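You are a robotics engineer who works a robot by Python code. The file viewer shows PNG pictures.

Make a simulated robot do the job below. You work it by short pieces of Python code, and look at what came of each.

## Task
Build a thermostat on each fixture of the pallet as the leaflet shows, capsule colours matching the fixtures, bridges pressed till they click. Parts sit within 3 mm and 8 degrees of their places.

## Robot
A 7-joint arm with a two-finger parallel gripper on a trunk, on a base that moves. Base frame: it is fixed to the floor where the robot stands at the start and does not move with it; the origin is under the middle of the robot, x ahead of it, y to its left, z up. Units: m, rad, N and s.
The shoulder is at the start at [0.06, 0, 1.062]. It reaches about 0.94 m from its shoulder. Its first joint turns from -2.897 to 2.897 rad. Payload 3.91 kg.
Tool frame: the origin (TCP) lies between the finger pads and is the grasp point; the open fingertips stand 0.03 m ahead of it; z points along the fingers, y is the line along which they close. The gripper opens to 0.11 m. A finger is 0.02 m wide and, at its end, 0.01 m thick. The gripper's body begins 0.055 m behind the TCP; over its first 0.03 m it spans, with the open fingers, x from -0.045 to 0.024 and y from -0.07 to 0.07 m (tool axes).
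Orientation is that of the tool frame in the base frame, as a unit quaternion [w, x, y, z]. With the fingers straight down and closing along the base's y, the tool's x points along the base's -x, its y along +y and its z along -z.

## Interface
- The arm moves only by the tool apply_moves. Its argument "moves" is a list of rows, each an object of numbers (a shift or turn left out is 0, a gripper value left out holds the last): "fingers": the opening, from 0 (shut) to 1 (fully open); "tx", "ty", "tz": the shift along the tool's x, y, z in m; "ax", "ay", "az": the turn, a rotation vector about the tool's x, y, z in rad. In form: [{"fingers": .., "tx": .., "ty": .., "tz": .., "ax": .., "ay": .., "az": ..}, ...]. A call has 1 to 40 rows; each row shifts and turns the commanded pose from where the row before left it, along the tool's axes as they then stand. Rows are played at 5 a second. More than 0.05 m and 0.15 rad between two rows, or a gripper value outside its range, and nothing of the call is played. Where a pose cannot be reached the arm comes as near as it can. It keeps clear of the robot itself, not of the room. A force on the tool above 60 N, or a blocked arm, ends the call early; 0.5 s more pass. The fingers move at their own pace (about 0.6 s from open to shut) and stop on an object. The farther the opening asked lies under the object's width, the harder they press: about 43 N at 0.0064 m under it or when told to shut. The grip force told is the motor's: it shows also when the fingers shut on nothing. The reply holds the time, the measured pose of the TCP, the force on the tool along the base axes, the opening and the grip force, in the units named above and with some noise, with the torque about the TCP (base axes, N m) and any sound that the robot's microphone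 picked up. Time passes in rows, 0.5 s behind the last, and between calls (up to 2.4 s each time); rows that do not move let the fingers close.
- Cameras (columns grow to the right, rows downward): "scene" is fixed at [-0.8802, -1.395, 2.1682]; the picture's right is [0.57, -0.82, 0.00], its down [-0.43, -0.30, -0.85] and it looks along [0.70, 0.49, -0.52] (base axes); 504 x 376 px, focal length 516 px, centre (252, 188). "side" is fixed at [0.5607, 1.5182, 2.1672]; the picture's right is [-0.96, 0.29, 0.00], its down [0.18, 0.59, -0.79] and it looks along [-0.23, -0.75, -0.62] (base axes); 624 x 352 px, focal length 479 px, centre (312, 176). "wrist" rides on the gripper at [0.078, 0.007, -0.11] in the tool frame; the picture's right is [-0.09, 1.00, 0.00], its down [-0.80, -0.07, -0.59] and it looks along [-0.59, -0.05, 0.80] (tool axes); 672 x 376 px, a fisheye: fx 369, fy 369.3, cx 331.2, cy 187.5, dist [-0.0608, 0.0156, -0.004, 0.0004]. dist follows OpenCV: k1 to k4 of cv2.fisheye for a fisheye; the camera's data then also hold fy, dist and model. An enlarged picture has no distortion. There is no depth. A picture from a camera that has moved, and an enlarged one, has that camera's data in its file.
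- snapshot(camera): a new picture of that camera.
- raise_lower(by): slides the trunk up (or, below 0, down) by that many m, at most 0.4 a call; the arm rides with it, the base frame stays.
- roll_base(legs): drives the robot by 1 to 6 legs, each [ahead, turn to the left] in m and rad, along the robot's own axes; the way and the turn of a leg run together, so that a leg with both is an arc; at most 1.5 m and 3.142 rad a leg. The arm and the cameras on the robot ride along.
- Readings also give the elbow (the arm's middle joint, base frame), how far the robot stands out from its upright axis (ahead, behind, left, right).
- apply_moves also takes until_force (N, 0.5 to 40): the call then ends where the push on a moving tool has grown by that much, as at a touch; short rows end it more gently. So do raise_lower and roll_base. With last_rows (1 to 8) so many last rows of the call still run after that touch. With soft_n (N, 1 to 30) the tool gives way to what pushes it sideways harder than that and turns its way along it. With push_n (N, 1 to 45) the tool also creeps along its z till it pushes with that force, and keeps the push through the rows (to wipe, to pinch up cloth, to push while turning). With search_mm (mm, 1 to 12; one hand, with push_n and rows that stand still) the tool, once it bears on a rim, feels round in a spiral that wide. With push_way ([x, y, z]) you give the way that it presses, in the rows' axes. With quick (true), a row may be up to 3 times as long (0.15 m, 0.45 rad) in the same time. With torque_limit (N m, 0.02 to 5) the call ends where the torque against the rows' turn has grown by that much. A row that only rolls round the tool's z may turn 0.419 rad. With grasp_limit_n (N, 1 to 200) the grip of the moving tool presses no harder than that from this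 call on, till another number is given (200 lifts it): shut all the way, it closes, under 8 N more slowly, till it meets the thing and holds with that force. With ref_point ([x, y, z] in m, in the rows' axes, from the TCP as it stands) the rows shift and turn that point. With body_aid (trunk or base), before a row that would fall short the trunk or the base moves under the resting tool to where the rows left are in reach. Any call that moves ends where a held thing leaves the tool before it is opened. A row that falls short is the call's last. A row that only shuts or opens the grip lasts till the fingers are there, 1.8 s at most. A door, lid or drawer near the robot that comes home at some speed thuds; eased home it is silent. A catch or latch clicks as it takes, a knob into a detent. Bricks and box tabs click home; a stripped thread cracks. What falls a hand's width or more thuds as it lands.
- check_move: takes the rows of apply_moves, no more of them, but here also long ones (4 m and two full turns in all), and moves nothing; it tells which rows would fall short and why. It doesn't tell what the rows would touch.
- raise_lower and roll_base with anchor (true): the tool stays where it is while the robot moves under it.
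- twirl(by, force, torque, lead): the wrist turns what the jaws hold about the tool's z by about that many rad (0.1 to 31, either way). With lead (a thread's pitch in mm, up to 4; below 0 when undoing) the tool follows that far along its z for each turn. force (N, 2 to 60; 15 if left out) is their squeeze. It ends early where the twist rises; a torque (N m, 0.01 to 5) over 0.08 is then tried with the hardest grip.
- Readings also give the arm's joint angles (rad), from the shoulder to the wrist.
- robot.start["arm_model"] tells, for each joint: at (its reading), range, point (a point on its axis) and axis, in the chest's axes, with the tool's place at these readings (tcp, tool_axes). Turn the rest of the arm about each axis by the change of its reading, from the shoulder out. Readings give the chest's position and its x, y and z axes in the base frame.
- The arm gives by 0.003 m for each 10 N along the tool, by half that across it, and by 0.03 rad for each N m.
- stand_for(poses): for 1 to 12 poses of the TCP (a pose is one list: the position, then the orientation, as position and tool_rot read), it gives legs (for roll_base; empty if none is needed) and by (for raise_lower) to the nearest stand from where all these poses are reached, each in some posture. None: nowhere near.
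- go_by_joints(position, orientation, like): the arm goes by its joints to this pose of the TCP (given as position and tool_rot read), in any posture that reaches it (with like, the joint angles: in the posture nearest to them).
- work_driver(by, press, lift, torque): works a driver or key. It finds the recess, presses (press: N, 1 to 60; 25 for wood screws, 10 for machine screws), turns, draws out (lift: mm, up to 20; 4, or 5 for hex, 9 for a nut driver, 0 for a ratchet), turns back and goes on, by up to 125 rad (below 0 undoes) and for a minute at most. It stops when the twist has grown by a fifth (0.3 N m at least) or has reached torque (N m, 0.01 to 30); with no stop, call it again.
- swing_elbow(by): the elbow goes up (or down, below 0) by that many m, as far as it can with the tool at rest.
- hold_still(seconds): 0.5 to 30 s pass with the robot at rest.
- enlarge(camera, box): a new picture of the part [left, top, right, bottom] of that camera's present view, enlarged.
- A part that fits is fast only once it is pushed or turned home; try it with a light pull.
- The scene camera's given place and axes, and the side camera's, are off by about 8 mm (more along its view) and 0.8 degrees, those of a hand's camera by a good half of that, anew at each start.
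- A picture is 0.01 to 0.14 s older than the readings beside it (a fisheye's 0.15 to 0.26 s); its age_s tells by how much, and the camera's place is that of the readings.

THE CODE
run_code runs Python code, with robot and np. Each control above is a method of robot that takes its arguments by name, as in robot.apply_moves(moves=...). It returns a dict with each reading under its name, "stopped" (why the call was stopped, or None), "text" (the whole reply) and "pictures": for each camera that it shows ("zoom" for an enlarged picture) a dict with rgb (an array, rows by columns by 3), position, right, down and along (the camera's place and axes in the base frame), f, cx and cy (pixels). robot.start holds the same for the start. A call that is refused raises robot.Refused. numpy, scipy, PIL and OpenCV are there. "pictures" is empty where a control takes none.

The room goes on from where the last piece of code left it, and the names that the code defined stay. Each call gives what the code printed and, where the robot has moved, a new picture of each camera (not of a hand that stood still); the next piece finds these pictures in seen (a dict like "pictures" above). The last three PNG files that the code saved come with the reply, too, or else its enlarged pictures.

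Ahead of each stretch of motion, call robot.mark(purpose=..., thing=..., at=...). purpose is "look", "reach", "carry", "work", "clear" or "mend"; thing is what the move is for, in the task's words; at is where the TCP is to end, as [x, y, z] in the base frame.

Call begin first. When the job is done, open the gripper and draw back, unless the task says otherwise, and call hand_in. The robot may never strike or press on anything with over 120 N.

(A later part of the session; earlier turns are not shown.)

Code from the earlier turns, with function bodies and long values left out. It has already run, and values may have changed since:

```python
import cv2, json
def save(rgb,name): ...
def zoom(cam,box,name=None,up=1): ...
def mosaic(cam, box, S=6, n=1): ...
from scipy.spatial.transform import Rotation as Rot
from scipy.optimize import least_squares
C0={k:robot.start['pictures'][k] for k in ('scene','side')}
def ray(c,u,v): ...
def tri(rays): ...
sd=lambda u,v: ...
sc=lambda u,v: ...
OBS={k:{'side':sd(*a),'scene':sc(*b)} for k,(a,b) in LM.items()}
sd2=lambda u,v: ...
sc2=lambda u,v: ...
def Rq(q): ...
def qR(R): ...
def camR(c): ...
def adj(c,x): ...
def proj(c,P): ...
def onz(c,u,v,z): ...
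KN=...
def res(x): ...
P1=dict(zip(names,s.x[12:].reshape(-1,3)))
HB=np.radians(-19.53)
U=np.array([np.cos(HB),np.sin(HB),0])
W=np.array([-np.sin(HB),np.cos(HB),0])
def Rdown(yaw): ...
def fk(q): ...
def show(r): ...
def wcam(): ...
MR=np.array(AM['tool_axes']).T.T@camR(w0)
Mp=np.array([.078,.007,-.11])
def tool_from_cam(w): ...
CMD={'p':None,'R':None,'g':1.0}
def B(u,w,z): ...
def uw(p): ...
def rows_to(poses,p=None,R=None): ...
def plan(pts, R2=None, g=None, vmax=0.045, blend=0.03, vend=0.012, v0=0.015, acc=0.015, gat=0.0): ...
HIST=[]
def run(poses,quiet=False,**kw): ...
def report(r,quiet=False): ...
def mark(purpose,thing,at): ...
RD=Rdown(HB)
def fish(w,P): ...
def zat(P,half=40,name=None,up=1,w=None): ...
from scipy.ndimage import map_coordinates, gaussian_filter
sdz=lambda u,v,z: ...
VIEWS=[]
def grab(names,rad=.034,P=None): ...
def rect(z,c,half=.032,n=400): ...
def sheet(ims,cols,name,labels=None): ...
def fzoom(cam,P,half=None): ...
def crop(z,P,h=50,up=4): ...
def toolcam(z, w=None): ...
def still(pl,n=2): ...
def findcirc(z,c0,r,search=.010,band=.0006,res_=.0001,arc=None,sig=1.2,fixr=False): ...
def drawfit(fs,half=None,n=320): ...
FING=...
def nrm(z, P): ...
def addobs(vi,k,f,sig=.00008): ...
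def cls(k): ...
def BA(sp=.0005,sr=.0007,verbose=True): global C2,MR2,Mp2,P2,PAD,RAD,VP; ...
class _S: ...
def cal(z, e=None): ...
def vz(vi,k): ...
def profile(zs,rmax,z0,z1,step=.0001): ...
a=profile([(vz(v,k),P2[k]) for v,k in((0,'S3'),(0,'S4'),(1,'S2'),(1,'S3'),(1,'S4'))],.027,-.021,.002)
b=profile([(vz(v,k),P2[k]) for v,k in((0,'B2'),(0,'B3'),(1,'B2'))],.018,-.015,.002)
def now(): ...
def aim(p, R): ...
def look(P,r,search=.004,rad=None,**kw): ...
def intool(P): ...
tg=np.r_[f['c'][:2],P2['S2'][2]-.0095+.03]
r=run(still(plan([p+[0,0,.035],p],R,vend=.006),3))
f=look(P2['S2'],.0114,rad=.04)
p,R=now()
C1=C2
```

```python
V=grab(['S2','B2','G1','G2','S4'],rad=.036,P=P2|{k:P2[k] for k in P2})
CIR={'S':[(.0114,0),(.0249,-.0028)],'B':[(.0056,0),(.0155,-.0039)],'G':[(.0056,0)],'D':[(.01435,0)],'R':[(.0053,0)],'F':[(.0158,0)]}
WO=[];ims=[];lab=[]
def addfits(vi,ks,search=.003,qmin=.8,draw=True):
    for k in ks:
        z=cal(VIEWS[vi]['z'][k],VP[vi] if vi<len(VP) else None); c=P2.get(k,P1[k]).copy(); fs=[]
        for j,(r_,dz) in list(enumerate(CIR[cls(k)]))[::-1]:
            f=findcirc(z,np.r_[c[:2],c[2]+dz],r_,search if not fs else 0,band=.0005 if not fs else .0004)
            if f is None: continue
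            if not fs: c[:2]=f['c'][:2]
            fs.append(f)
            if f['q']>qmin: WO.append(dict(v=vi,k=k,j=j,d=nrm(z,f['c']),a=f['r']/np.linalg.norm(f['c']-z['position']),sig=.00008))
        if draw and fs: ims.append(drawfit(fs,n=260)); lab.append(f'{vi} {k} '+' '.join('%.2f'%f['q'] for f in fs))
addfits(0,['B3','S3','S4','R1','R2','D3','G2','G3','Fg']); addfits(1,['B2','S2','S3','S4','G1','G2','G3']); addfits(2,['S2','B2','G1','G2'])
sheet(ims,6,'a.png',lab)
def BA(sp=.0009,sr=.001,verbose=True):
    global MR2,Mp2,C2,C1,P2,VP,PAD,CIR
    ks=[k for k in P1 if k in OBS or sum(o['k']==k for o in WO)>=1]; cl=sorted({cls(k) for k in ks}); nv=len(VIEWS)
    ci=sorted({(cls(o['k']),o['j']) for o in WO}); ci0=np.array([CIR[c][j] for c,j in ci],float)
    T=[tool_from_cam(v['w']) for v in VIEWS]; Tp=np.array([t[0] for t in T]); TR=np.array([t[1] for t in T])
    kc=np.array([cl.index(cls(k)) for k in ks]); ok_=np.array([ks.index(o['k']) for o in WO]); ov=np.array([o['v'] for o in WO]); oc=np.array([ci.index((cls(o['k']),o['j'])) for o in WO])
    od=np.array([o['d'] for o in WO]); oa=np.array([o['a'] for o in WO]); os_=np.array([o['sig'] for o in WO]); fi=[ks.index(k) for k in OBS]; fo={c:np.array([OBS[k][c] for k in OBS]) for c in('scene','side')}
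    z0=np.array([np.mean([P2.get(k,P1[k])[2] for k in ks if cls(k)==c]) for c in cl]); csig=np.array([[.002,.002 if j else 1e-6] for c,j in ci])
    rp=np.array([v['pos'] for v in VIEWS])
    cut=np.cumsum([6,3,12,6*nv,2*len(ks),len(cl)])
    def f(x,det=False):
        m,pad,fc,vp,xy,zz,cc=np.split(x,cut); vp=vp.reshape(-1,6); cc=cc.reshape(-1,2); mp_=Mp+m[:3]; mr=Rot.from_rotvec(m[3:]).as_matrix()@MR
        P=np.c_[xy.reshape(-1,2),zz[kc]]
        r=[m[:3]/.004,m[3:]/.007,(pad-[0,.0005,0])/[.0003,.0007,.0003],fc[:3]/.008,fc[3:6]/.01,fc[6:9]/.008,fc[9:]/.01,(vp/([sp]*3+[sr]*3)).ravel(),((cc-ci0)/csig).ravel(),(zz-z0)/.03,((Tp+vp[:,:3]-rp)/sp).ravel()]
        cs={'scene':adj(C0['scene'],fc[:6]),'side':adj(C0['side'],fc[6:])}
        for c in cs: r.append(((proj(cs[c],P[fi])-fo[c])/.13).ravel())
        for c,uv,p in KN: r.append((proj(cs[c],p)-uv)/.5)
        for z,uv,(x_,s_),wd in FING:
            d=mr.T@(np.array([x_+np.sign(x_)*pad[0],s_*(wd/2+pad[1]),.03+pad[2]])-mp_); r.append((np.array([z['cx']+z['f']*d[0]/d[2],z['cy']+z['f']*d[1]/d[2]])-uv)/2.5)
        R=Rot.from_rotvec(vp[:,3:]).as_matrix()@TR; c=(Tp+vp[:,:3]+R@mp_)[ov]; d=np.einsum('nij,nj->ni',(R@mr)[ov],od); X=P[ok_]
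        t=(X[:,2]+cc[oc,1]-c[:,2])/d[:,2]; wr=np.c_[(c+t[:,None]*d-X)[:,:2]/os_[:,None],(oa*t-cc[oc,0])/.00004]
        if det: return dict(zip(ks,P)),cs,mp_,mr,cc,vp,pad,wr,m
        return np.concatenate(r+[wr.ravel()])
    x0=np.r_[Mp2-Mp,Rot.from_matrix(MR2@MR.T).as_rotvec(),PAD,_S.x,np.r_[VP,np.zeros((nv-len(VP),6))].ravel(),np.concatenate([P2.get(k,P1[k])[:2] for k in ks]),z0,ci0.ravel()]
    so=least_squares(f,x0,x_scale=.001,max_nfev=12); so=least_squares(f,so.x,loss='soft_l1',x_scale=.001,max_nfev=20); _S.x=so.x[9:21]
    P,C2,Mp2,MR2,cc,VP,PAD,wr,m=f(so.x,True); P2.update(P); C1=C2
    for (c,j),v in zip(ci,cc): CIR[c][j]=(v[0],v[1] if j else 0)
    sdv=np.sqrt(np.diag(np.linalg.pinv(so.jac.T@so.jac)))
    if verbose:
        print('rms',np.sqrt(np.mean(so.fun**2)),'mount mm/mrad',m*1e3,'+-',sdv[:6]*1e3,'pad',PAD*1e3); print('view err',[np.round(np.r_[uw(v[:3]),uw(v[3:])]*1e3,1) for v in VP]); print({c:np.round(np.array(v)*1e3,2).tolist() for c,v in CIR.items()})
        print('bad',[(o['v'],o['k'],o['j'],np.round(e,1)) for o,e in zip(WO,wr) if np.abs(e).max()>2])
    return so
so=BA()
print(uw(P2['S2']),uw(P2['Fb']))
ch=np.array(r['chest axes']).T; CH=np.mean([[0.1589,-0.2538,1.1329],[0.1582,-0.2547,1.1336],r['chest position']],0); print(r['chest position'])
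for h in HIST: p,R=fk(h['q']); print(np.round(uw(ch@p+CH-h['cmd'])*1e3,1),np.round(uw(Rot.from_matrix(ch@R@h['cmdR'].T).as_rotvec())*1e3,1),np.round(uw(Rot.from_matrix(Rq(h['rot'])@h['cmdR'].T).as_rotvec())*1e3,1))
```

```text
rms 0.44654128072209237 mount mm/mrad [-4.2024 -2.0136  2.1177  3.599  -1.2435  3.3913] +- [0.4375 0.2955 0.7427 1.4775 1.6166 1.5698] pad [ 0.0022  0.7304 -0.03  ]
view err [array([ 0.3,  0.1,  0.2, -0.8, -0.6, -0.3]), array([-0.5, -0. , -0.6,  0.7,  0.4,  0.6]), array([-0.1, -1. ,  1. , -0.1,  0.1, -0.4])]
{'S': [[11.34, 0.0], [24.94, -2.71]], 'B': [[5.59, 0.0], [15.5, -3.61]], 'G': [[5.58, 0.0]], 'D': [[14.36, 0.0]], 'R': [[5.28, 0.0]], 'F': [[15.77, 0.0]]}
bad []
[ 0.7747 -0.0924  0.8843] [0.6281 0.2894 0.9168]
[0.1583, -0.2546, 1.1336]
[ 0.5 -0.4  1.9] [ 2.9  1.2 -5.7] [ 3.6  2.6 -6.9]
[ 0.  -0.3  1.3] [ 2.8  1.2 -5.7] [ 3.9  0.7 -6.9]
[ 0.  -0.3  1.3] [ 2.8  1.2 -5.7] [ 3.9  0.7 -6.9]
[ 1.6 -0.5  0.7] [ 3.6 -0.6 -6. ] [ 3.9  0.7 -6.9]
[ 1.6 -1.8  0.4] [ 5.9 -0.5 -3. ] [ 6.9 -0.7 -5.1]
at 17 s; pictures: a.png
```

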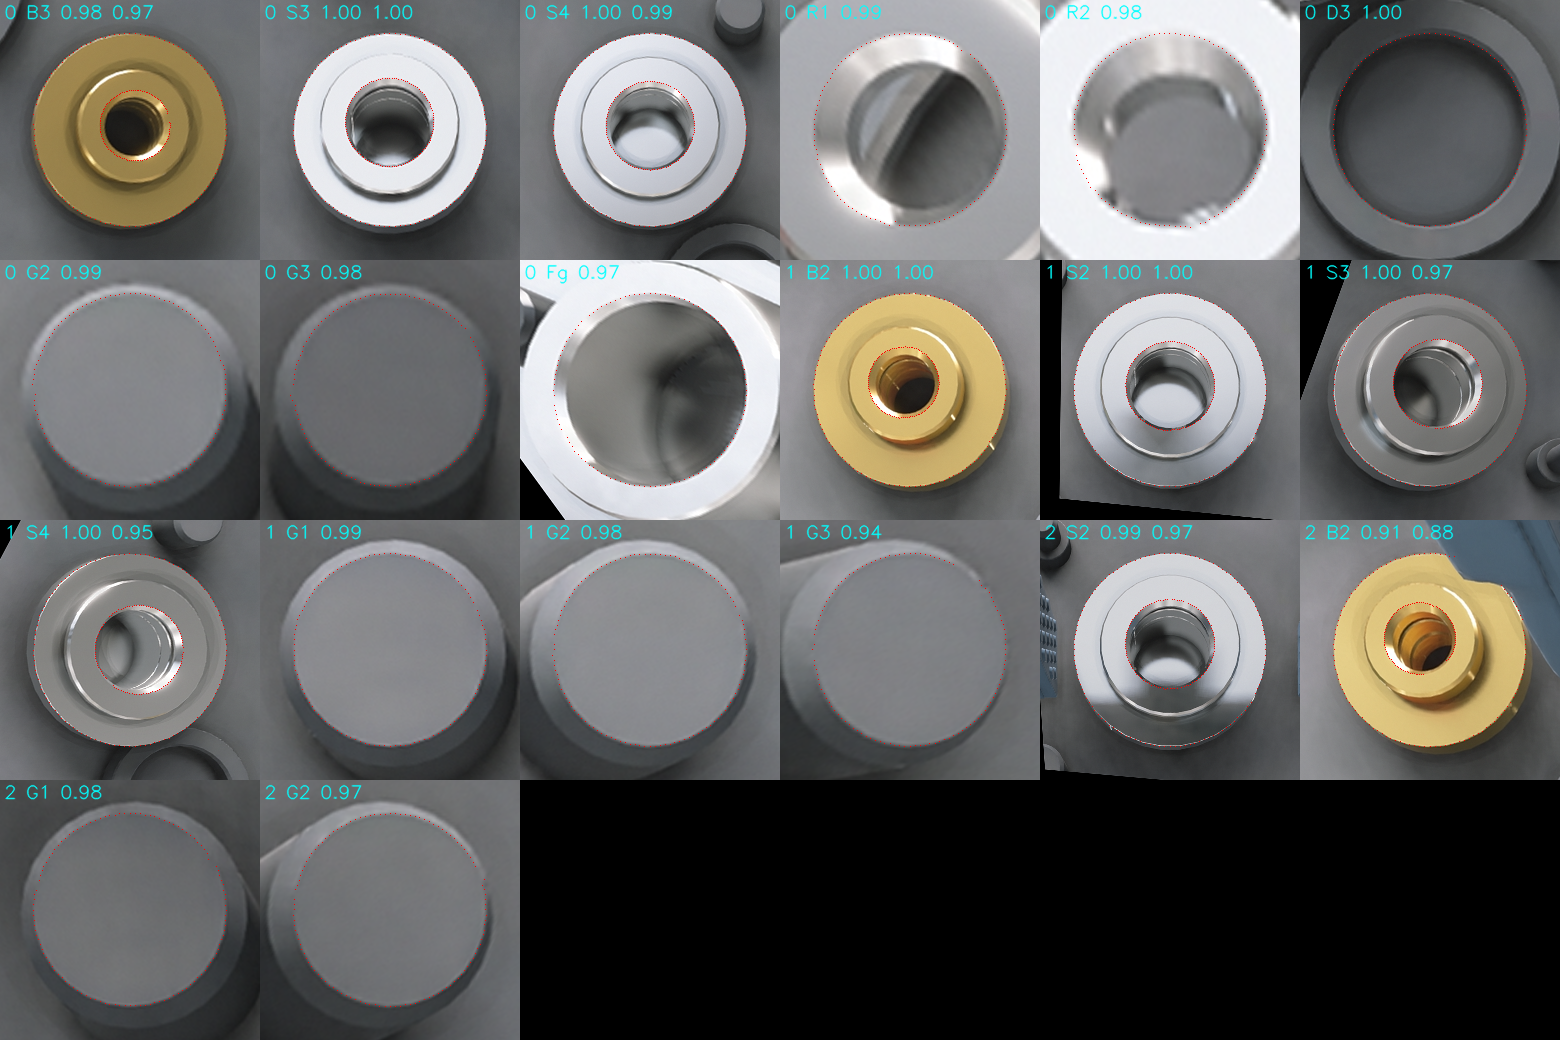

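```python
CHR=ch.copy(); CHP=[np.array(r['chest position']),np.array([0.1582,-0.2547,1.1336])]
def fused():
    h=HIST[-1]; pc,Rc=now(); pf,Rf=fk(h['q']); pf=CHR@pf+np.mean(CHP[-6:],0)+B(.0001,0,-.0007); Rf=CHR@Rf
    R=Rot.from_matrix([Rc,Rf]).mean().as_matrix()
    return (pc+h['pos']+pf)/3,R
def calf(z,T=None):
    p,R=T or fused(); Rc=R@MR2; d=dict(z); d.update(position=p+R@Mp2,right=Rc[:,0],down=Rc[:,1],along=Rc[:,2]); return d
def shot(P,rad,T=None):
    w=wcam(); d=np.linalg.norm(P-w['position']); return calf(zat(P,max(32,369*rad/d),w=calf(w,T)),T)
def locate(c,P,js=None,search=.004,arcs=None,z=None,qmin=.35,draw=None,T=None):
    # 3D place of a part of class c from circles of known size
    cir=CIR[c]; js=js or list(range(len(cir))); js=sorted(js,key=lambda j:-cir[j][0]); P=np.array(P,float)
    z=z or shot(P,cir[js[0]][0]+search+.008,T); o=z['position']
    for it in range(2):
        fs=[]
        for j in js:
            r_,dz=cir[j]; f=findcirc(z,P+[0,0,dz],r_,search if (not fs and it==0) else 0,band=.0005 if it==0 else .00035,arc=(arcs or {}).get(j))
            if f is None or f['q']<qmin: continue
            if not fs and it==0: P=o+(f['c']-o)*r_/f['r']-[0,0,dz] if abs(r_/f['r']-1)<.04 and f['q']>.7 and not (arcs or {}).get(j) else f['c']-[0,0,dz]
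            fs.append((j,f))
        if not fs: return None,None
        def res(x):
            out=[]
            for j,f in fs:
                D=f['E']-o; E=o+D*((x[2]+cir[j][1]-o[2])/D[:,2:3]); out.append((np.linalg.norm(E[:,:2]-x[:2],axis=1)-cir[j][0])/.0001)
            return np.r_[np.concatenate(out),(x[2]-P[2])/.002]
        so=least_squares(res,P,loss='soft_l1',x_scale=.001); P=so.x
    if draw is not None: draw.append(drawfit([f for j,f in fs],n=400))
    return P,[round(f['q'],2) for j,f in fs]
def tl(P,T=None):
    p,R=T or fused(); return R.T@(P-p)
X,q=locate('S',P2['S2']); print(uw(X),q,tl(X)*1e3)
e=tl(X); p=CMD['p']+CMD['R']@np.array([e[0]*.5,e[1],0])
mark('reach','seat for the blue fixture',p)
r=run([(p,CMD['R'],.057/.11),(p,CMD['R'],.044/.11)]+[(p,CMD['R'],None)]*2)
ims=[];X,q=locate('S',X,draw=ims); print(uw(X),q,tl(X)*1e3); sheet(ims,1,'a.png')
```

```text
[ 0.7748 -0.0923  0.8839] [0.98, 0.98] [ 0.6786  2.2482 20.5079]
t 17.6 cmd [ 0.7732 -0.0902  0.9049] read-cmd mm [ 0.9 -1.9  0.5] cam-cmd [ 1.3 -3.2  0.6] rot mrad [-1.1  6.2 -2.7]
   F [-0.5 -0.1  1.1] M [-0.01, -0.03, 0.01] w 0.0485 gf 25.5 q [-0.309, 0.728, -0.094, 1.883, 0.117, 0.543, 0.099] stop None ['mean force: [0.03, -0.08, 0.19]', "joints allow a turn about the tool's z of: [3.665, -4.014]"]
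[ 0.7745 -0.0928  0.8847] [0.98, 0.98] [-0.4005 -0.0408 20.5812]
at 18 s; pictures: scene, wrist, side, a.png
```

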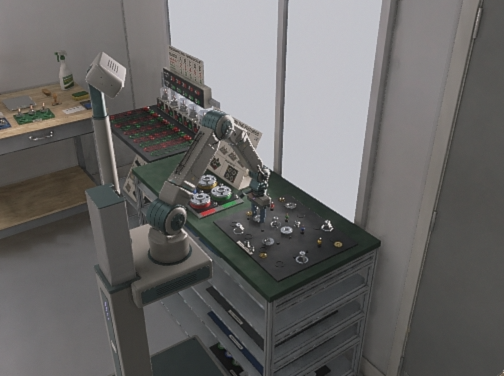

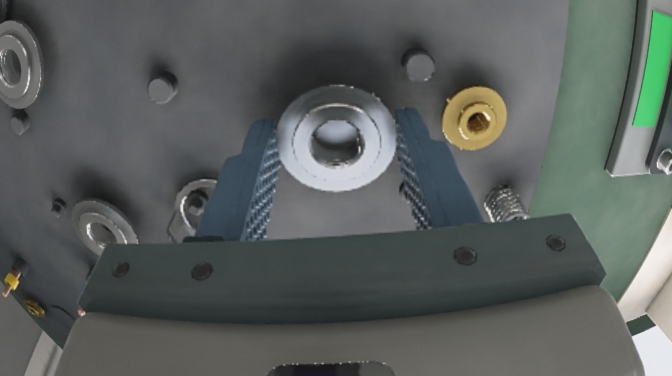

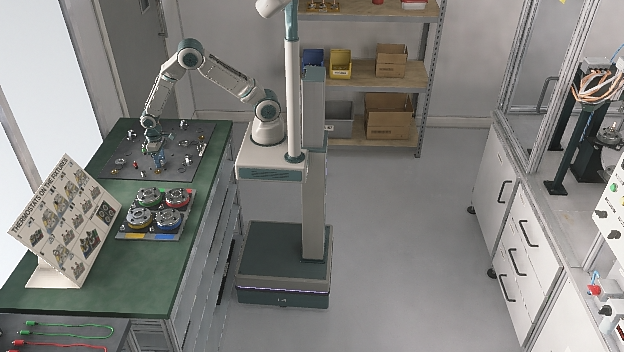

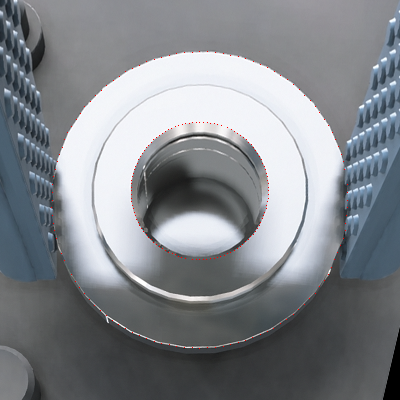

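```python
def sync(a=.5,T=None):
    p,R=T or fused(); CMD['p']=p.copy(); CMD['R']=Rot.from_rotvec(a*Rot.from_matrix(R@CMD['R'].T).as_rotvec()).as_matrix()@CMD['R']
_rep=report
def report(r,quiet=False):
    w=r['pictures'].get('wrist') or wcam(); p,R=tool_from_cam(w); CHP.append(np.array(r['chest position']))
    HIST.append(dict(cmd=CMD['p'].copy(),cmdR=CMD['R'].copy(),pos=np.array(r['position']),rot=r['tool_rot'],cp=p,cR=R,q=r['joint angles'],t=r['t'],chest=r['chest position'],trunk=r['trunk travel left (down, up)']))
    std=('t:','position','tool_rot','wrist_force','moment','gripper_width','finger_force','joint angles','elbow','trunk travel','robot x','stands out','chest','joints allow')
    ex=[l for l in r['text'].split('\n') if not l.startswith(std)]
    pf,Rf=fused()
    if not quiet or r['stopped']:
        print('t',r['t'],'at',uw(pf),'err mm',np.round(uw(pf-CMD['p'])*1e3,1),'mrad',np.round(uw(Rot.from_matrix(Rf@CMD['R'].T).as_rotvec())*1e3,1),'F',np.round(uw(np.array(r['wrist_force'])),1),'w',r['gripper_width'],'gf',r['finger_force'],'q',r['joint angles'],'trunk',r['trunk travel left (down, up)'][1],r['stopped'] or '',ex)
HELD=tl(X); sync()
R10=Rdown(HB+np.radians(10))
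mark('carry','seat for the blue fixture',P2['Fb']+[0,0,.027])
p=CMD['p']
r=run(still(plan([p+[0,0,.09],B(.655,.195,1.035)],Rdown(HB+np.radians(7)),blend=.05),3))
X,q=locate('S',fused()[0]+fused()[1]@HELD,search=.002); print(tl(X)*1e3,q)
V=grab(['Fb','Fy','Fg','Fr'],rad=.055,P=P2); ks=list(V['z'])
sheet([rect(calf(V['z'][k]),P2[k],.055,600) for k in ks],2,'a.png',ks)
```

```text
t 20.5 at [0.6542 0.1957 1.0337] err mm [-0.8  0.7 -1.3] mrad [-0.8 -4.4  2.2] F [ 0.7 -0.4 -1.2] w 0.0485 gf 24.8 q [-0.904, 0.56, -0.065, 1.707, 0.04, 0.873, 0.663] trunk 0.033  ['mean force: [-0.26, 0.02, -0.14]']
[-0.511  -0.0294 20.5686] [0.92, 1.0]
at 21 s; pictures: scene, wrist, side, a.png
```

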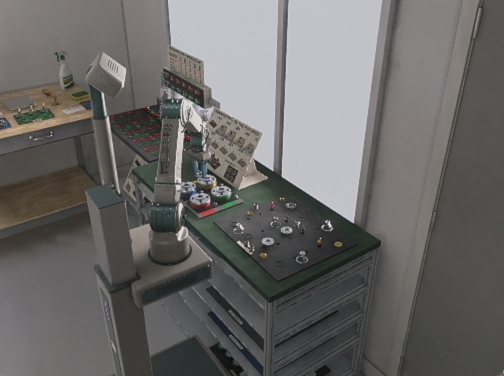

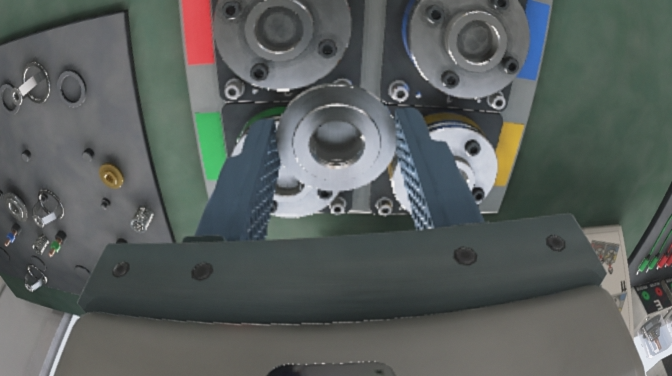

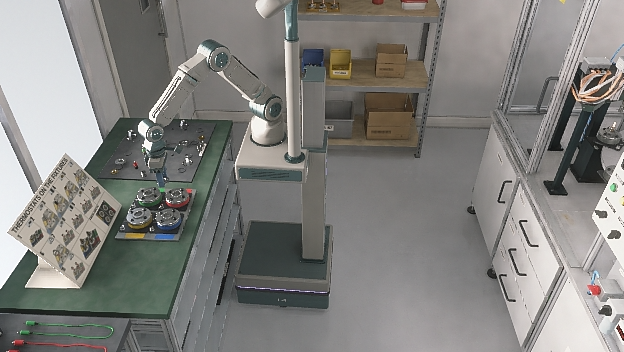

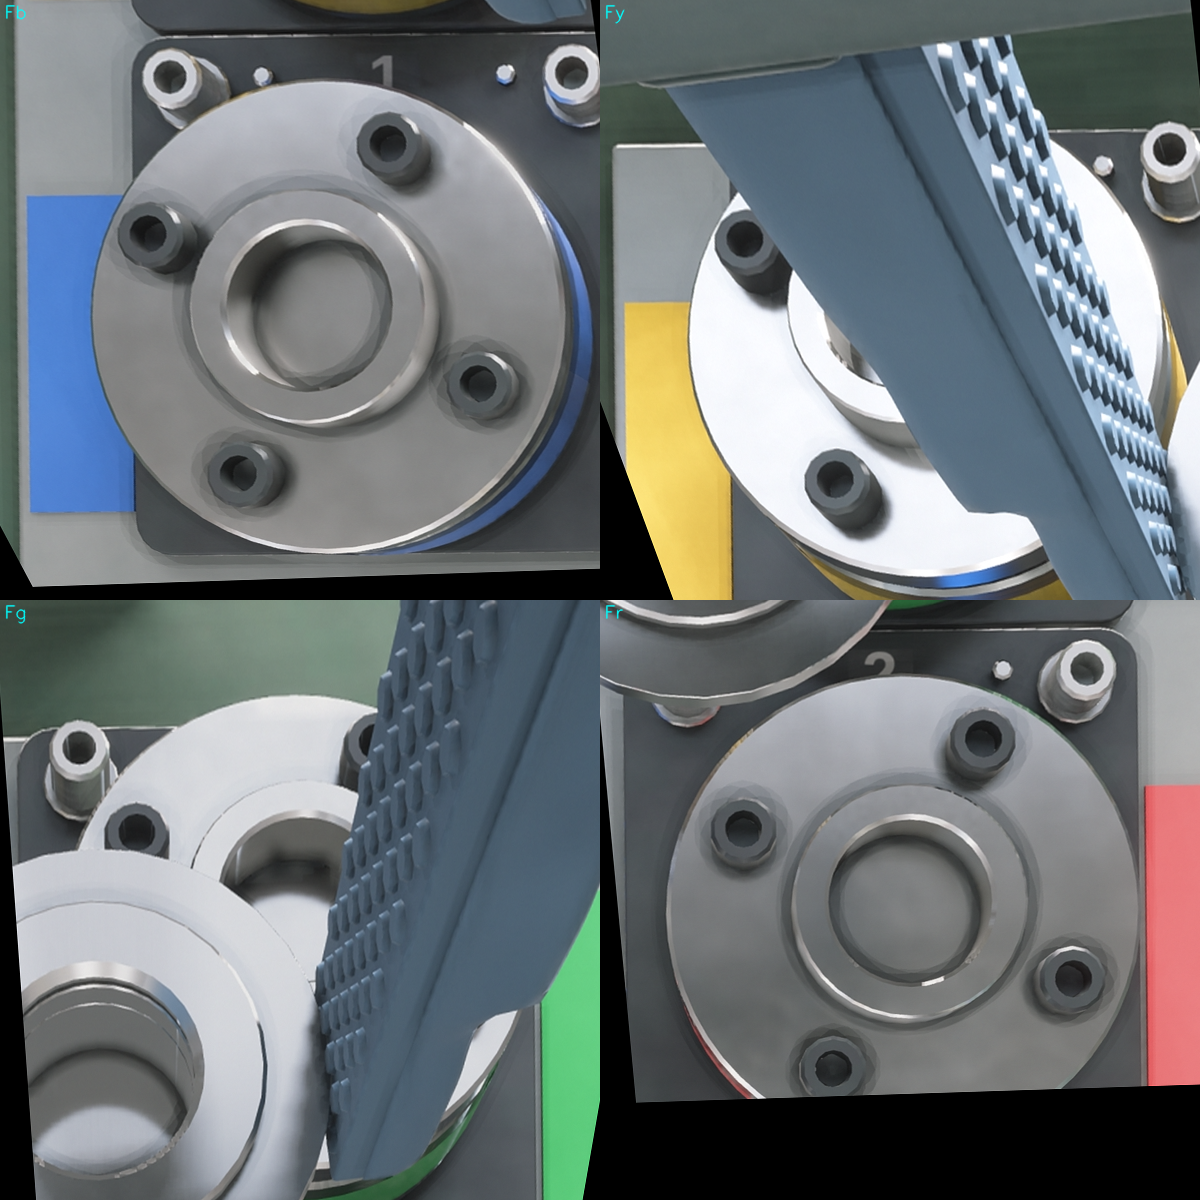

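```python
w=wcam()
for k in ('B2','G1','G2','R1'): V['z'][k]=zat(P2[k],30,w=calf(w))
ims=[];lab=[]
for k in('Fb','Fr'): P2[k]=P2[k]+B(-.0008,-.0014,0)
addfits(3,['Fb','Fr','B2','G1','G2','R1']); sheet(ims,6,'a.png',lab)
so=BA()
a=profile([(vz(3,'Fb'),P2['Fb']),(vz(3,'Fr'),P2['Fr']),(vz(0,'Fg'),P2['Fg'])],.048,-.016,.002); save(a,'b.png')
for k in('Fb','Fr','Fg','Fy'): print(k,uw(P2[k]))
```

```text
rms 0.6312156368519958 mount mm/mrad [-4.1881 -1.9863  2.3424  3.6133 -1.9702  3.7761] +- [0.4163 0.2267 0.735  1.0961 1.3734 1.3282] pad [-0.0088  0.6826 -0.0104]
view err [array([ 0.1,  0.1,  0.2, -1.2, -0.7,  0.1]), array([-0.5, -0. , -0.6,  0.5,  0.5,  1.2]), array([-0.1, -0.9,  1.1,  0. ,  0.1, -0.1]), array([ 0.3,  0.1, -0.1,  0.2, -0.1, -8. ])]
{'S': [[11.34, 0.0], [24.95, -2.71]], 'B': [[5.58, 0.0], [15.47, -3.62]], 'G': [[5.58, 0.0]], 'D': [[14.35, 0.0]], 'R': [[5.28, 0.0]], 'F': [[15.76, 0.0]]}
bad []
[(14.9, -0.8, 0.71), (45.2, -9.5, 0.7), (15.8, -0.0, 0.66), (21.5, -0.5, 0.65), (44.3, -8.8, 0.62), (46.0, -13.3, 0.47), (21.8, -3.5, 0.41), (14.3, -4.7, 0.41), (14.3, -5.5, 0.41), (21.6, -7.3, 0.41), (21.7, -5.3, 0.4), (21.6, -6.4, 0.4), (12.0, -7.2, 0.4), (21.6, -7.8, 0.4)]
Fb [0.6277 0.2882 0.9169]
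Fr [0.6279 0.1601 0.9169]
Fg [0.7422 0.1609 0.9169]
Fy [0.7419 0.289  0.9169]
at 21 s; pictures: a.png, b.png
```

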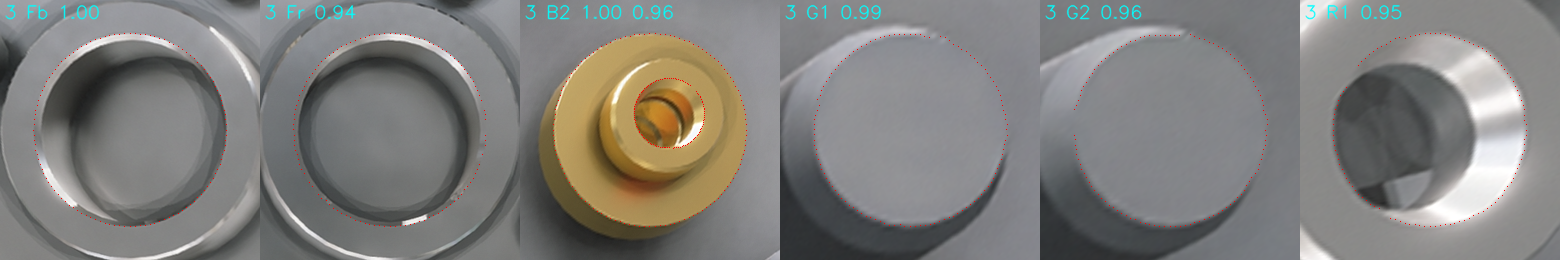

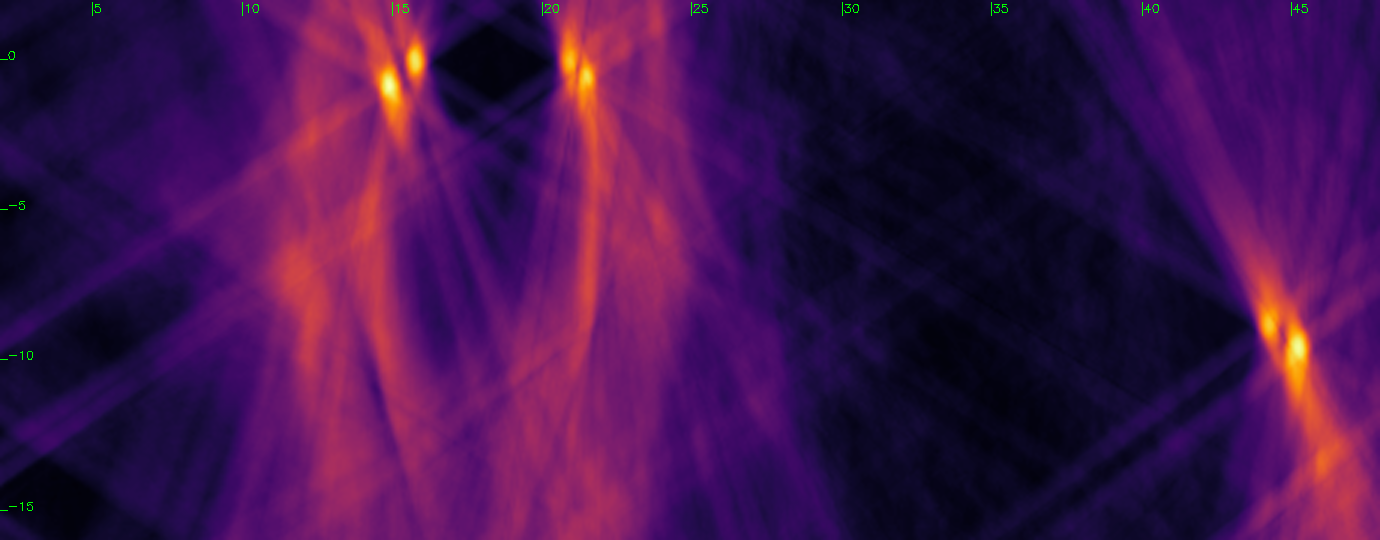

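```python
MOD={'F':[(.0149,-.0009,'in'),(.01576,0,''),(.0209,0,''),(.0215,-.0006,''),(.0443,-.0088,''),(.0452,-.0096,'')],
     'S':[(.01134,0,''),(.0103,-.0012,'in'),(.0174,0,''),(.018,-.0006,''),(.02495,-.00271,'')],
     'B':[(.00558,0,''),(.0046,-.0011,'in'),(.0084,0,''),(.009,-.0006,''),(.01547,-.00362,'')]}
HOLD={'occ':[]}  # cylinders in tool frame: (x,y,z0,z1,r)
def visible(P,T,wd,occ=()):
    p,R=T; Q=(P-p)@R; ok=np.ones(len(Q),bool)
    for zt in np.arange(-.056,.075,.0015):
        t=(zt-Mp2[2])/(Q[:,2]-Mp2[2]); X=Mp2+(Q-Mp2)*t[:,None]; front=Q[:,2]>zt+.0005; ay=np.abs(X[:,1])
        if zt<-.054: ok&=~((X[:,0]<.026)&(ay<.075))
        if zt<.0305: ok&=~(front&(np.abs(X[:,0])<.0115)&(ay>wd/2-.0003)&(ay<wd/2+(.0125 if zt>.013 else .019)))
        for (x,y,z0,z1,r_) in occ:
            if z0-.0008<=zt<=z1+.0008: ok&=~(front&(np.hypot(X[:,0]-x,X[:,1]-y)<r_+.0007))
    return ok
def fitpart(model,P,search=.003,sz=.002,stilt=1e-5,occ=None,T=None,wd=None,z=None,axis=None,draw=None,wocc=(),zs=(0,)):
    T=T or fused(); wd=wd or LASTW(); P=np.array(P,float); occ=list(HOLD['occ'] if occ is None else occ)
    for (c,z0,z1,r_) in wocc:
        t=T[1].T@(c-T[0]); occ.append((t[0],t[1],t[2]-z1,t[2]-z0,r_))
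    z=z or shot(P+[0,0,np.mean([m[1] for m in model])],max(m[0] for m in model)*1.15+search+.004+np.ptp([m[1] for m in model])*.3,T)
    im=np.sqrt(z['rgb'].astype(np.float32)+8); H_,W_=im.shape[:2]
    gx=np.stack([gaussian_filter(im[...,k],1.,order=(0,1)) for k in range(3)]); gy=np.stack([gaussian_filter(im[...,k],1.,order=(1,0)) for k in range(3)])
    J=np.stack([(gx*gx).mean(0),(gx*gy).mean(0),(gy*gy).mean(0)])
    th=np.radians(np.arange(0,360,3.)); e=np.outer(np.cos(th),U)+np.outer(np.sin(th),W); tg=np.cross([0,0,1],e); L=[];TG=[];ID=[]
    cd=z['position']-P
    for i,(r_,dz,kind) in enumerate(model):
        Q=e*r_+[0,0,dz]; v=cd-Q; m=np.ones(len(th),bool); facing=(v*e).sum(1)/v[:,2]
        if kind=='in': m=facing<.75
        if kind=='near': m=facing>.03
        if kind=='far': m=facing<-.03
        for (r2,dz2,k2) in model:   # hidden by a higher solid circle of the same part
            if dz2>dz+.0015 and k2!='open' and kind!='in':
                X=Q+v*((dz2-dz)/v[:,2:3]); m&=np.linalg.norm(X[:,:2],axis=1)>r2+.0004
        L.append(Q[m]);TG.append(tg[m]);ID.append(np.full(m.sum(),i))
    L=np.concatenate(L);TG=np.concatenate(TG);ID=np.concatenate(ID)
    uv=proj(z,P+L); m=visible(P+L,T,wd,occ)&(uv[:,0]>8)&(uv[:,0]<W_-8)&(uv[:,1]>8)&(uv[:,1]<H_-8); L,TG,ID=L[m],TG[m],ID[m]
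    if len(L)<15: return None
    t=proj(z,P+L+TG*1e-4)-proj(z,P+L); t/=np.linalg.norm(t,axis=1,keepdims=True); N=np.c_[t[:,1],-t[:,0]]
    def pts(x): return proj(z,x[:3]+Rot.from_rotvec([x[3],x[4],0]).apply(L))
    def G(uv,N):
        c=[uv[...,1]-.5,uv[...,0]-.5]; a,b,d=[map_coordinates(j,c,order=1) for j in J]; nx,ny=N[...,0],N[...,1]
        gn=np.sqrt(np.maximum(a*nx*nx+2*b*nx*ny+d*ny*ny,0)); gt=np.sqrt(np.maximum(a*ny*ny-2*b*nx*ny+d*nx*nx,0)); return np.maximum(gn-1.5*gt,0)
    x0=np.r_[P,0,0] if axis is None else np.r_[P,-axis[1],axis[0]]; x=x0.copy(); ppm=z['f']/np.linalg.norm(cd)
    if search>0:
        best=-1; st=.00015; g=np.arange(-search,search+1e-6,st); D=np.stack(np.meshgrid(g,g),-1).reshape(-1,2); D=np.c_[D,0*D[:,0]]; sub=slice(None,None,2)
        for dzz in zs:
            base=P+cd/cd[2]*dzz; Lr=Rot.from_rotvec([x0[3],x0[4],0]).apply(L[sub])
            s_=G(proj(z,base+D[:,None]+Lr),N[None,sub]); s_=(s_/(s_+.1)).mean(1)
            if s_.max()>best: best=s_.max(); x[:3]=base+D[s_.argmax()]
    for bd in (.00045,.0003,.00025):
        tt=np.arange(-bd*ppm,bd*ppm+.01,.25); uv=pts(x); S=G(uv[:,None]+N[:,None]*tt[None,:,None],N[:,None]); j=(S*np.exp(-.5*(tt/(bd*ppm))**2)).argmax(1); g=S[np.arange(len(j)),j]
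        ok=(g>.035)&(j>0)&(j<len(tt)-1); E=uv+N*tt[j][:,None]; wt=np.sqrt(g/(g+.15))
        if ok.sum()<10: return None
        fr=lambda x:np.r_[(((pts(x)-E)*N).sum(1)*wt/(.0001*ppm))[ok],(x[2]-x0[2])/sz*3,(x[3:]-x0[3:])/stilt*3]
        so=least_squares(fr,x,loss='soft_l1',x_scale=[.001]*3+[min(stilt,.01)]*2); x=so.x
    d=np.abs(((pts(x)-E)*N).sum(1))/ppm; inl=ok&(d<.00015)
    if draw is not None:
        o=cv2.resize(z['rgb'],None,fx=1,fy=1).copy()
        for a,i in zip(pts(x),inl): cv2.circle(o,(int(a[0]),int(a[1])),1 if not i else 0,(255,0,0) if i else (0,255,255),-1)
        draw.append(o)
    return dict(c=x[:3],ax=Rot.from_rotvec([x[3],x[4],0]).apply([0,0,1]),q=round(inl.mean(),2),n=len(L),z=z)
LW=[0.0485]
def LASTW(): return LW[0]
_rep2=report
def report(r,quiet=False):
    LW[0]=r['gripper_width']; _rep2(r,quiet)
def inhand(c,guess,draw=None,stilt=.03,search=.0015,**kw):
    T=fused(); f=fitpart(MOD[c],T[0]+T[1]@guess,search,stilt=stilt,occ=[],T=T,draw=draw,**kw)
    f['t']=T[1].T@(f['c']-T[0]); f['tax']=T[1].T@f['ax']; print('in hand',np.round(f['t']*1e3,2),'tilt deg',np.round(np.degrees(f['tax'][:2]),1),f['q'],f['n']); return f
ims=[]; h=inhand('S',HELD,ims); HELD=h['t']
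HOLD['occ']=[(HELD[0],HELD[1],HELD[2],HELD[2]+.0027,.018),(HELD[0],HELD[1],HELD[2]+.0027,HELD[2]+.006,.025),(HELD[0],HELD[1],HELD[2]+.006,HELD[2]+.0197,.0146)]
f=fitpart(MOD['F'],P2['Fb'],draw=ims); print(uw(f['c']),f['q'],f['n'])
sheet(ims,2,'a.png')
sync()
tg=f['c']+[0,0,.0195+.012]-R10@HELD
print(uw(tg))
r=run(still(plan([tg+[0,0,.035],tg],R10,vend=.006),3))
ims=[]; h=inhand('S',HELD,ims); f=fitpart(MOD['F'],P2['Fb'],draw=ims,zs=(-.001,0,.001)); print(uw(f['c']),f['q'],f['n'],'held-target',uw(h['c']-f['c'])*1e3)
f2=fitpart(MOD['F'],P2['Fr'],draw=ims,zs=(-.001,0,.001)); print(uw(f2['c']),f2['q'])
sheet(ims,3,'b.png')
```

```text
in hand [-0.48  0.05 20.68] tilt deg [0.2 0.7] 0.89 580
[0.6271 0.2879 0.9175] 0.88 720
[0.6266 0.2878 0.9697]
t 22.4 at [0.6263 0.2878 0.9704] err mm [-0.4 -0.   0.7] mrad [ 3.1  0.7 -4.1] F [-0.3  0.1 -0.6] w 0.0485 gf 25.5 q [-1.019, 0.773, -0.031, 1.518, 0.033, 0.848, 0.768] trunk 0.033  ['mean force: [0.37, 0.04, -0.31]']
in hand [-0.51  0.03 20.77] tilt deg [0.3 0.9] 0.9 581
[0.6281 0.2877 0.9178] 0.97 203 held-target [-1.3152  0.2169 31.812 ]
[0.628  0.1597 0.9181] 0.93
at 22 s; pictures: scene, wrist, side, a.png
```

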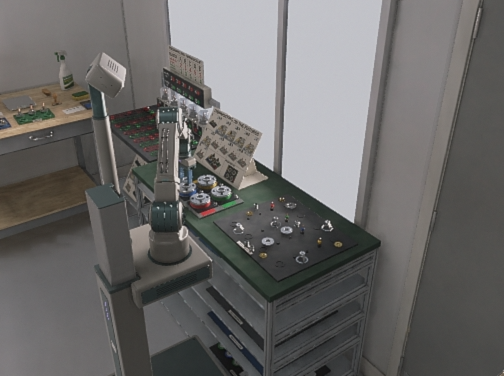

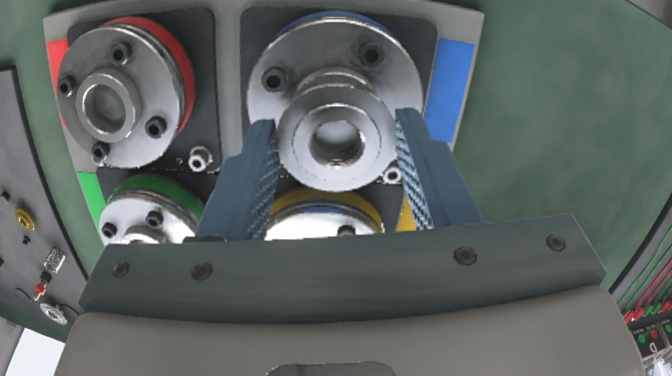

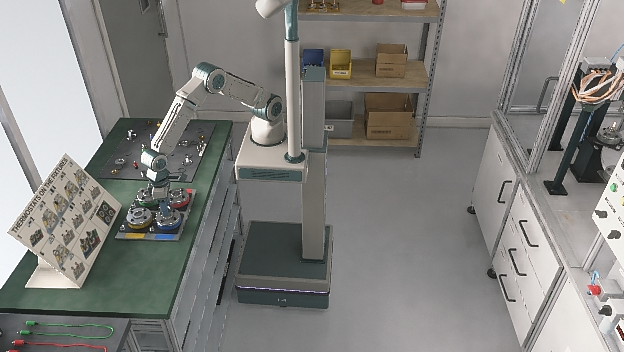

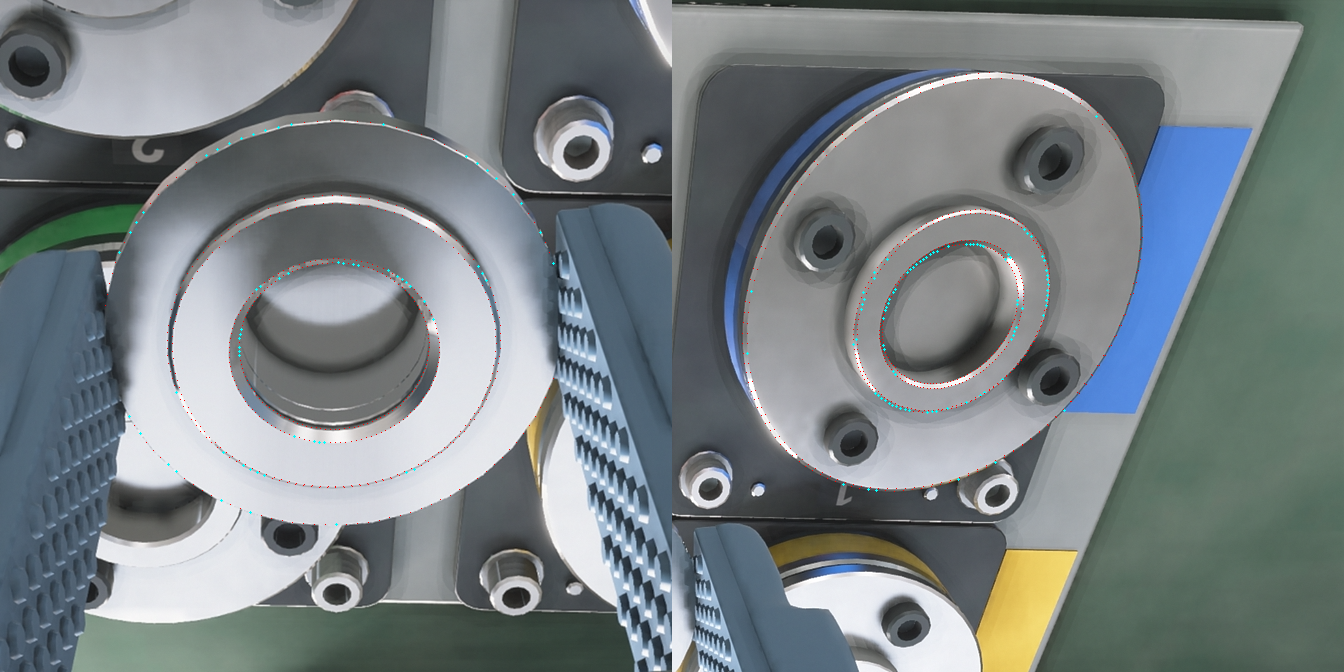

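```python
def lower(d,lat=(0,0,0),first=.006,step=.004,last=.002,nlast=2,**kw):
    p0=CMD['p']+np.r_[lat[0],lat[1],0]; R=CMD['R']; rem=d-first-last*nlast; n=max(0,int(np.ceil(rem/step-1e-6)))
    ds=np.cumsum([first]+[rem/max(n,1)]*n+[last]*nlast) if rem>0 else np.linspace(0,d,3)[1:]
    return run([(p0-[0,0,a],R,None) for a in ds]+[(p0-[0,0,ds[-1]],R,None)]*1,**kw)
sync(0); d=f['c']-h['c']
r=lower(-d[2]-.0057+.0007,d,until_force=5)
ims=[]; h=inhand('S',HELD,ims); f=fitpart(MOD['F'],P2['Fb'],draw=ims,zs=(-.001,0,.001)); print(uw(f['c']),f['q'],f['n'],'held-target',uw(h['c']-f['c'])*1e3)
sheet(ims,2,'a.png')
```

```text
t 24.4 at [0.6296 0.2876 0.9444] err mm [2.  0.1 0.8] mrad [ 3.2  1.2 -5.1] F [-1.   1.1  1. ] w 0.0485 gf 25.2 q [-1.012, 0.819, -0.03, 1.517, 0.035, 0.805, 0.763] trunk 0.033  []
in hand [-0.55  0.03 20.86] tilt deg [0.1 0.9] 0.86 581
[0.6289 0.2876 0.917 ] 0.98 180 held-target [1.1633 0.1956 6.5045]
at 24 s; pictures: scene, wrist, side, a.png
```

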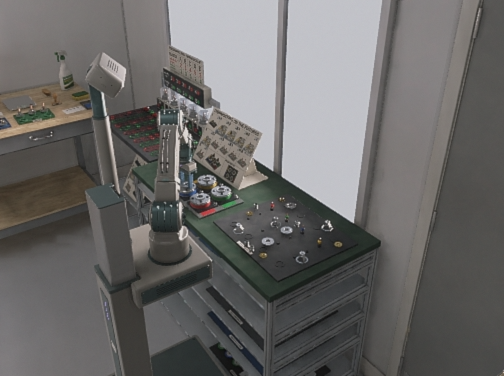

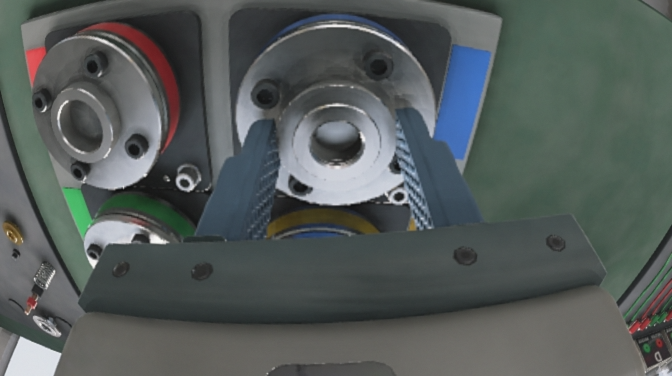

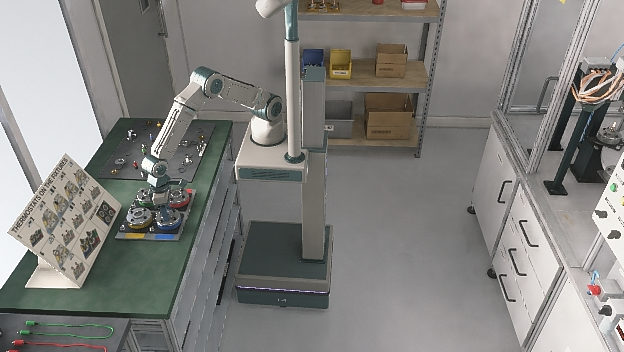

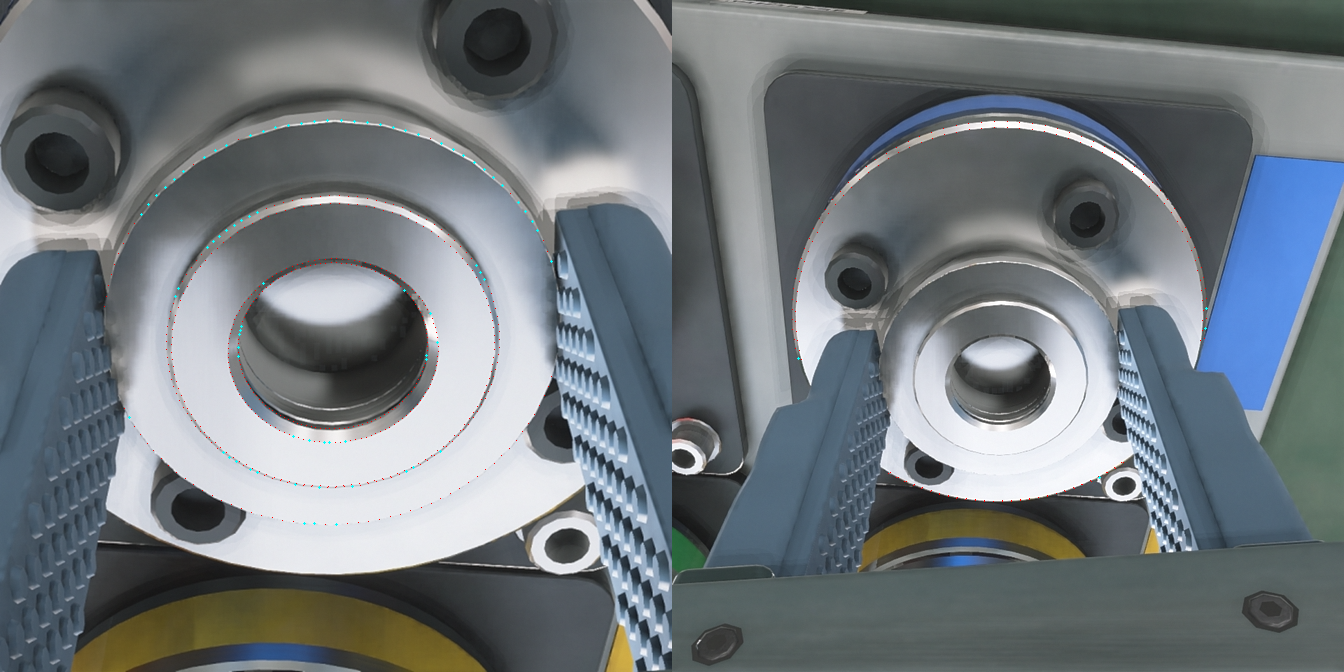

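```python
sync(0); p=CMD['p']+B(-.0007,0,-.0012); R=CMD['R']
r=run([(p,R,None)]*2,until_force=4)
mark('clear','seat on the blue fixture',p+[0,0,.05])
r=run([(p,R,.06/.11)]*2,quiet=True)
f=fitpart(MOD['F'],P2['Fb'],zs=(-.001,0,.001)); ims=[]; h=fitpart(MOD['S'],f['c']+[0,0,.006],stilt=.03,occ=[],draw=ims); print('seat on fixture',uw(h['c']-f['c'])*1e3,np.degrees(uw(h['ax'])[:2]),h['q'])
HOLD['occ']=[]
z=vz(1,'S2'); o=z['rgb'].copy(); th=np.radians(np.arange(0,360,4))
for dz,col in((-.010,(255,0,0)),(-.013,(0,255,0)),(-.016,(0,0,255))):
    for a in proj(z,P2['S2']+np.c_[.01*np.cos(th),.01*np.sin(th),dz+0*th]): cv2.circle(o,(int(a[0]),int(a[1])),0,col,-1)
sheet([cv2.resize(o[190:480,190:480],None,fx=2.3,fy=2.3),ims[0]],2,'a.png')
sync(); p=CMD['p']; tg=P2['P1']+[0,0,.03+.03]
mark('reach','spring for the blue fixture',P2['P1']+[0,0,.021])
r=run(still(plan([p+[0,0,.06],tg+[0,0,.04],tg],RD,g=.036/.11,gat=.15),3))
z=shot(P2['P1']-[0,0,.01],.025); save(z['rgb'],'b.png')
```

```text
t 25.5 at [0.6292 0.2879 0.9444] err mm [0.3 0.2 1.2] mrad [ 2.4  0.4 -3.5] F [ 0.7 -0.3  1.1] w 0.0485 gf 25.4 q [-1.014, 0.819, -0.03, 1.517, 0.033, 0.805, 0.763] trunk 0.032 stopped in row 2: the force on the tool changed by as much as was asked; the commanded pose now lies on the row's line, as far along as the tool got ["stopped in row 2: the force on the tool changed by as much as was asked; the commanded pose now lies on the row's line, as far along as the tool got"]
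seat on fixture [1.6905 0.0729 5.5228] [-0.0651 -0.0153] 0.88
t 29.4 at [ 0.8231 -0.0062  0.95  ] err mm [-0.4  0.3 -1.3] mrad [ 2.1 -0.9  1.4] F [-0.5 -0.1 -0.2] w 0.0354 gf 0.1 q [-0.419, 0.764, -0.073, 1.613, 0.077, 0.766, 0.274] trunk 0.032  ['mean force: [-0.16, 0.15, -0.12]']
at 29 s; pictures: scene, wrist, side, a.png, b.png
```

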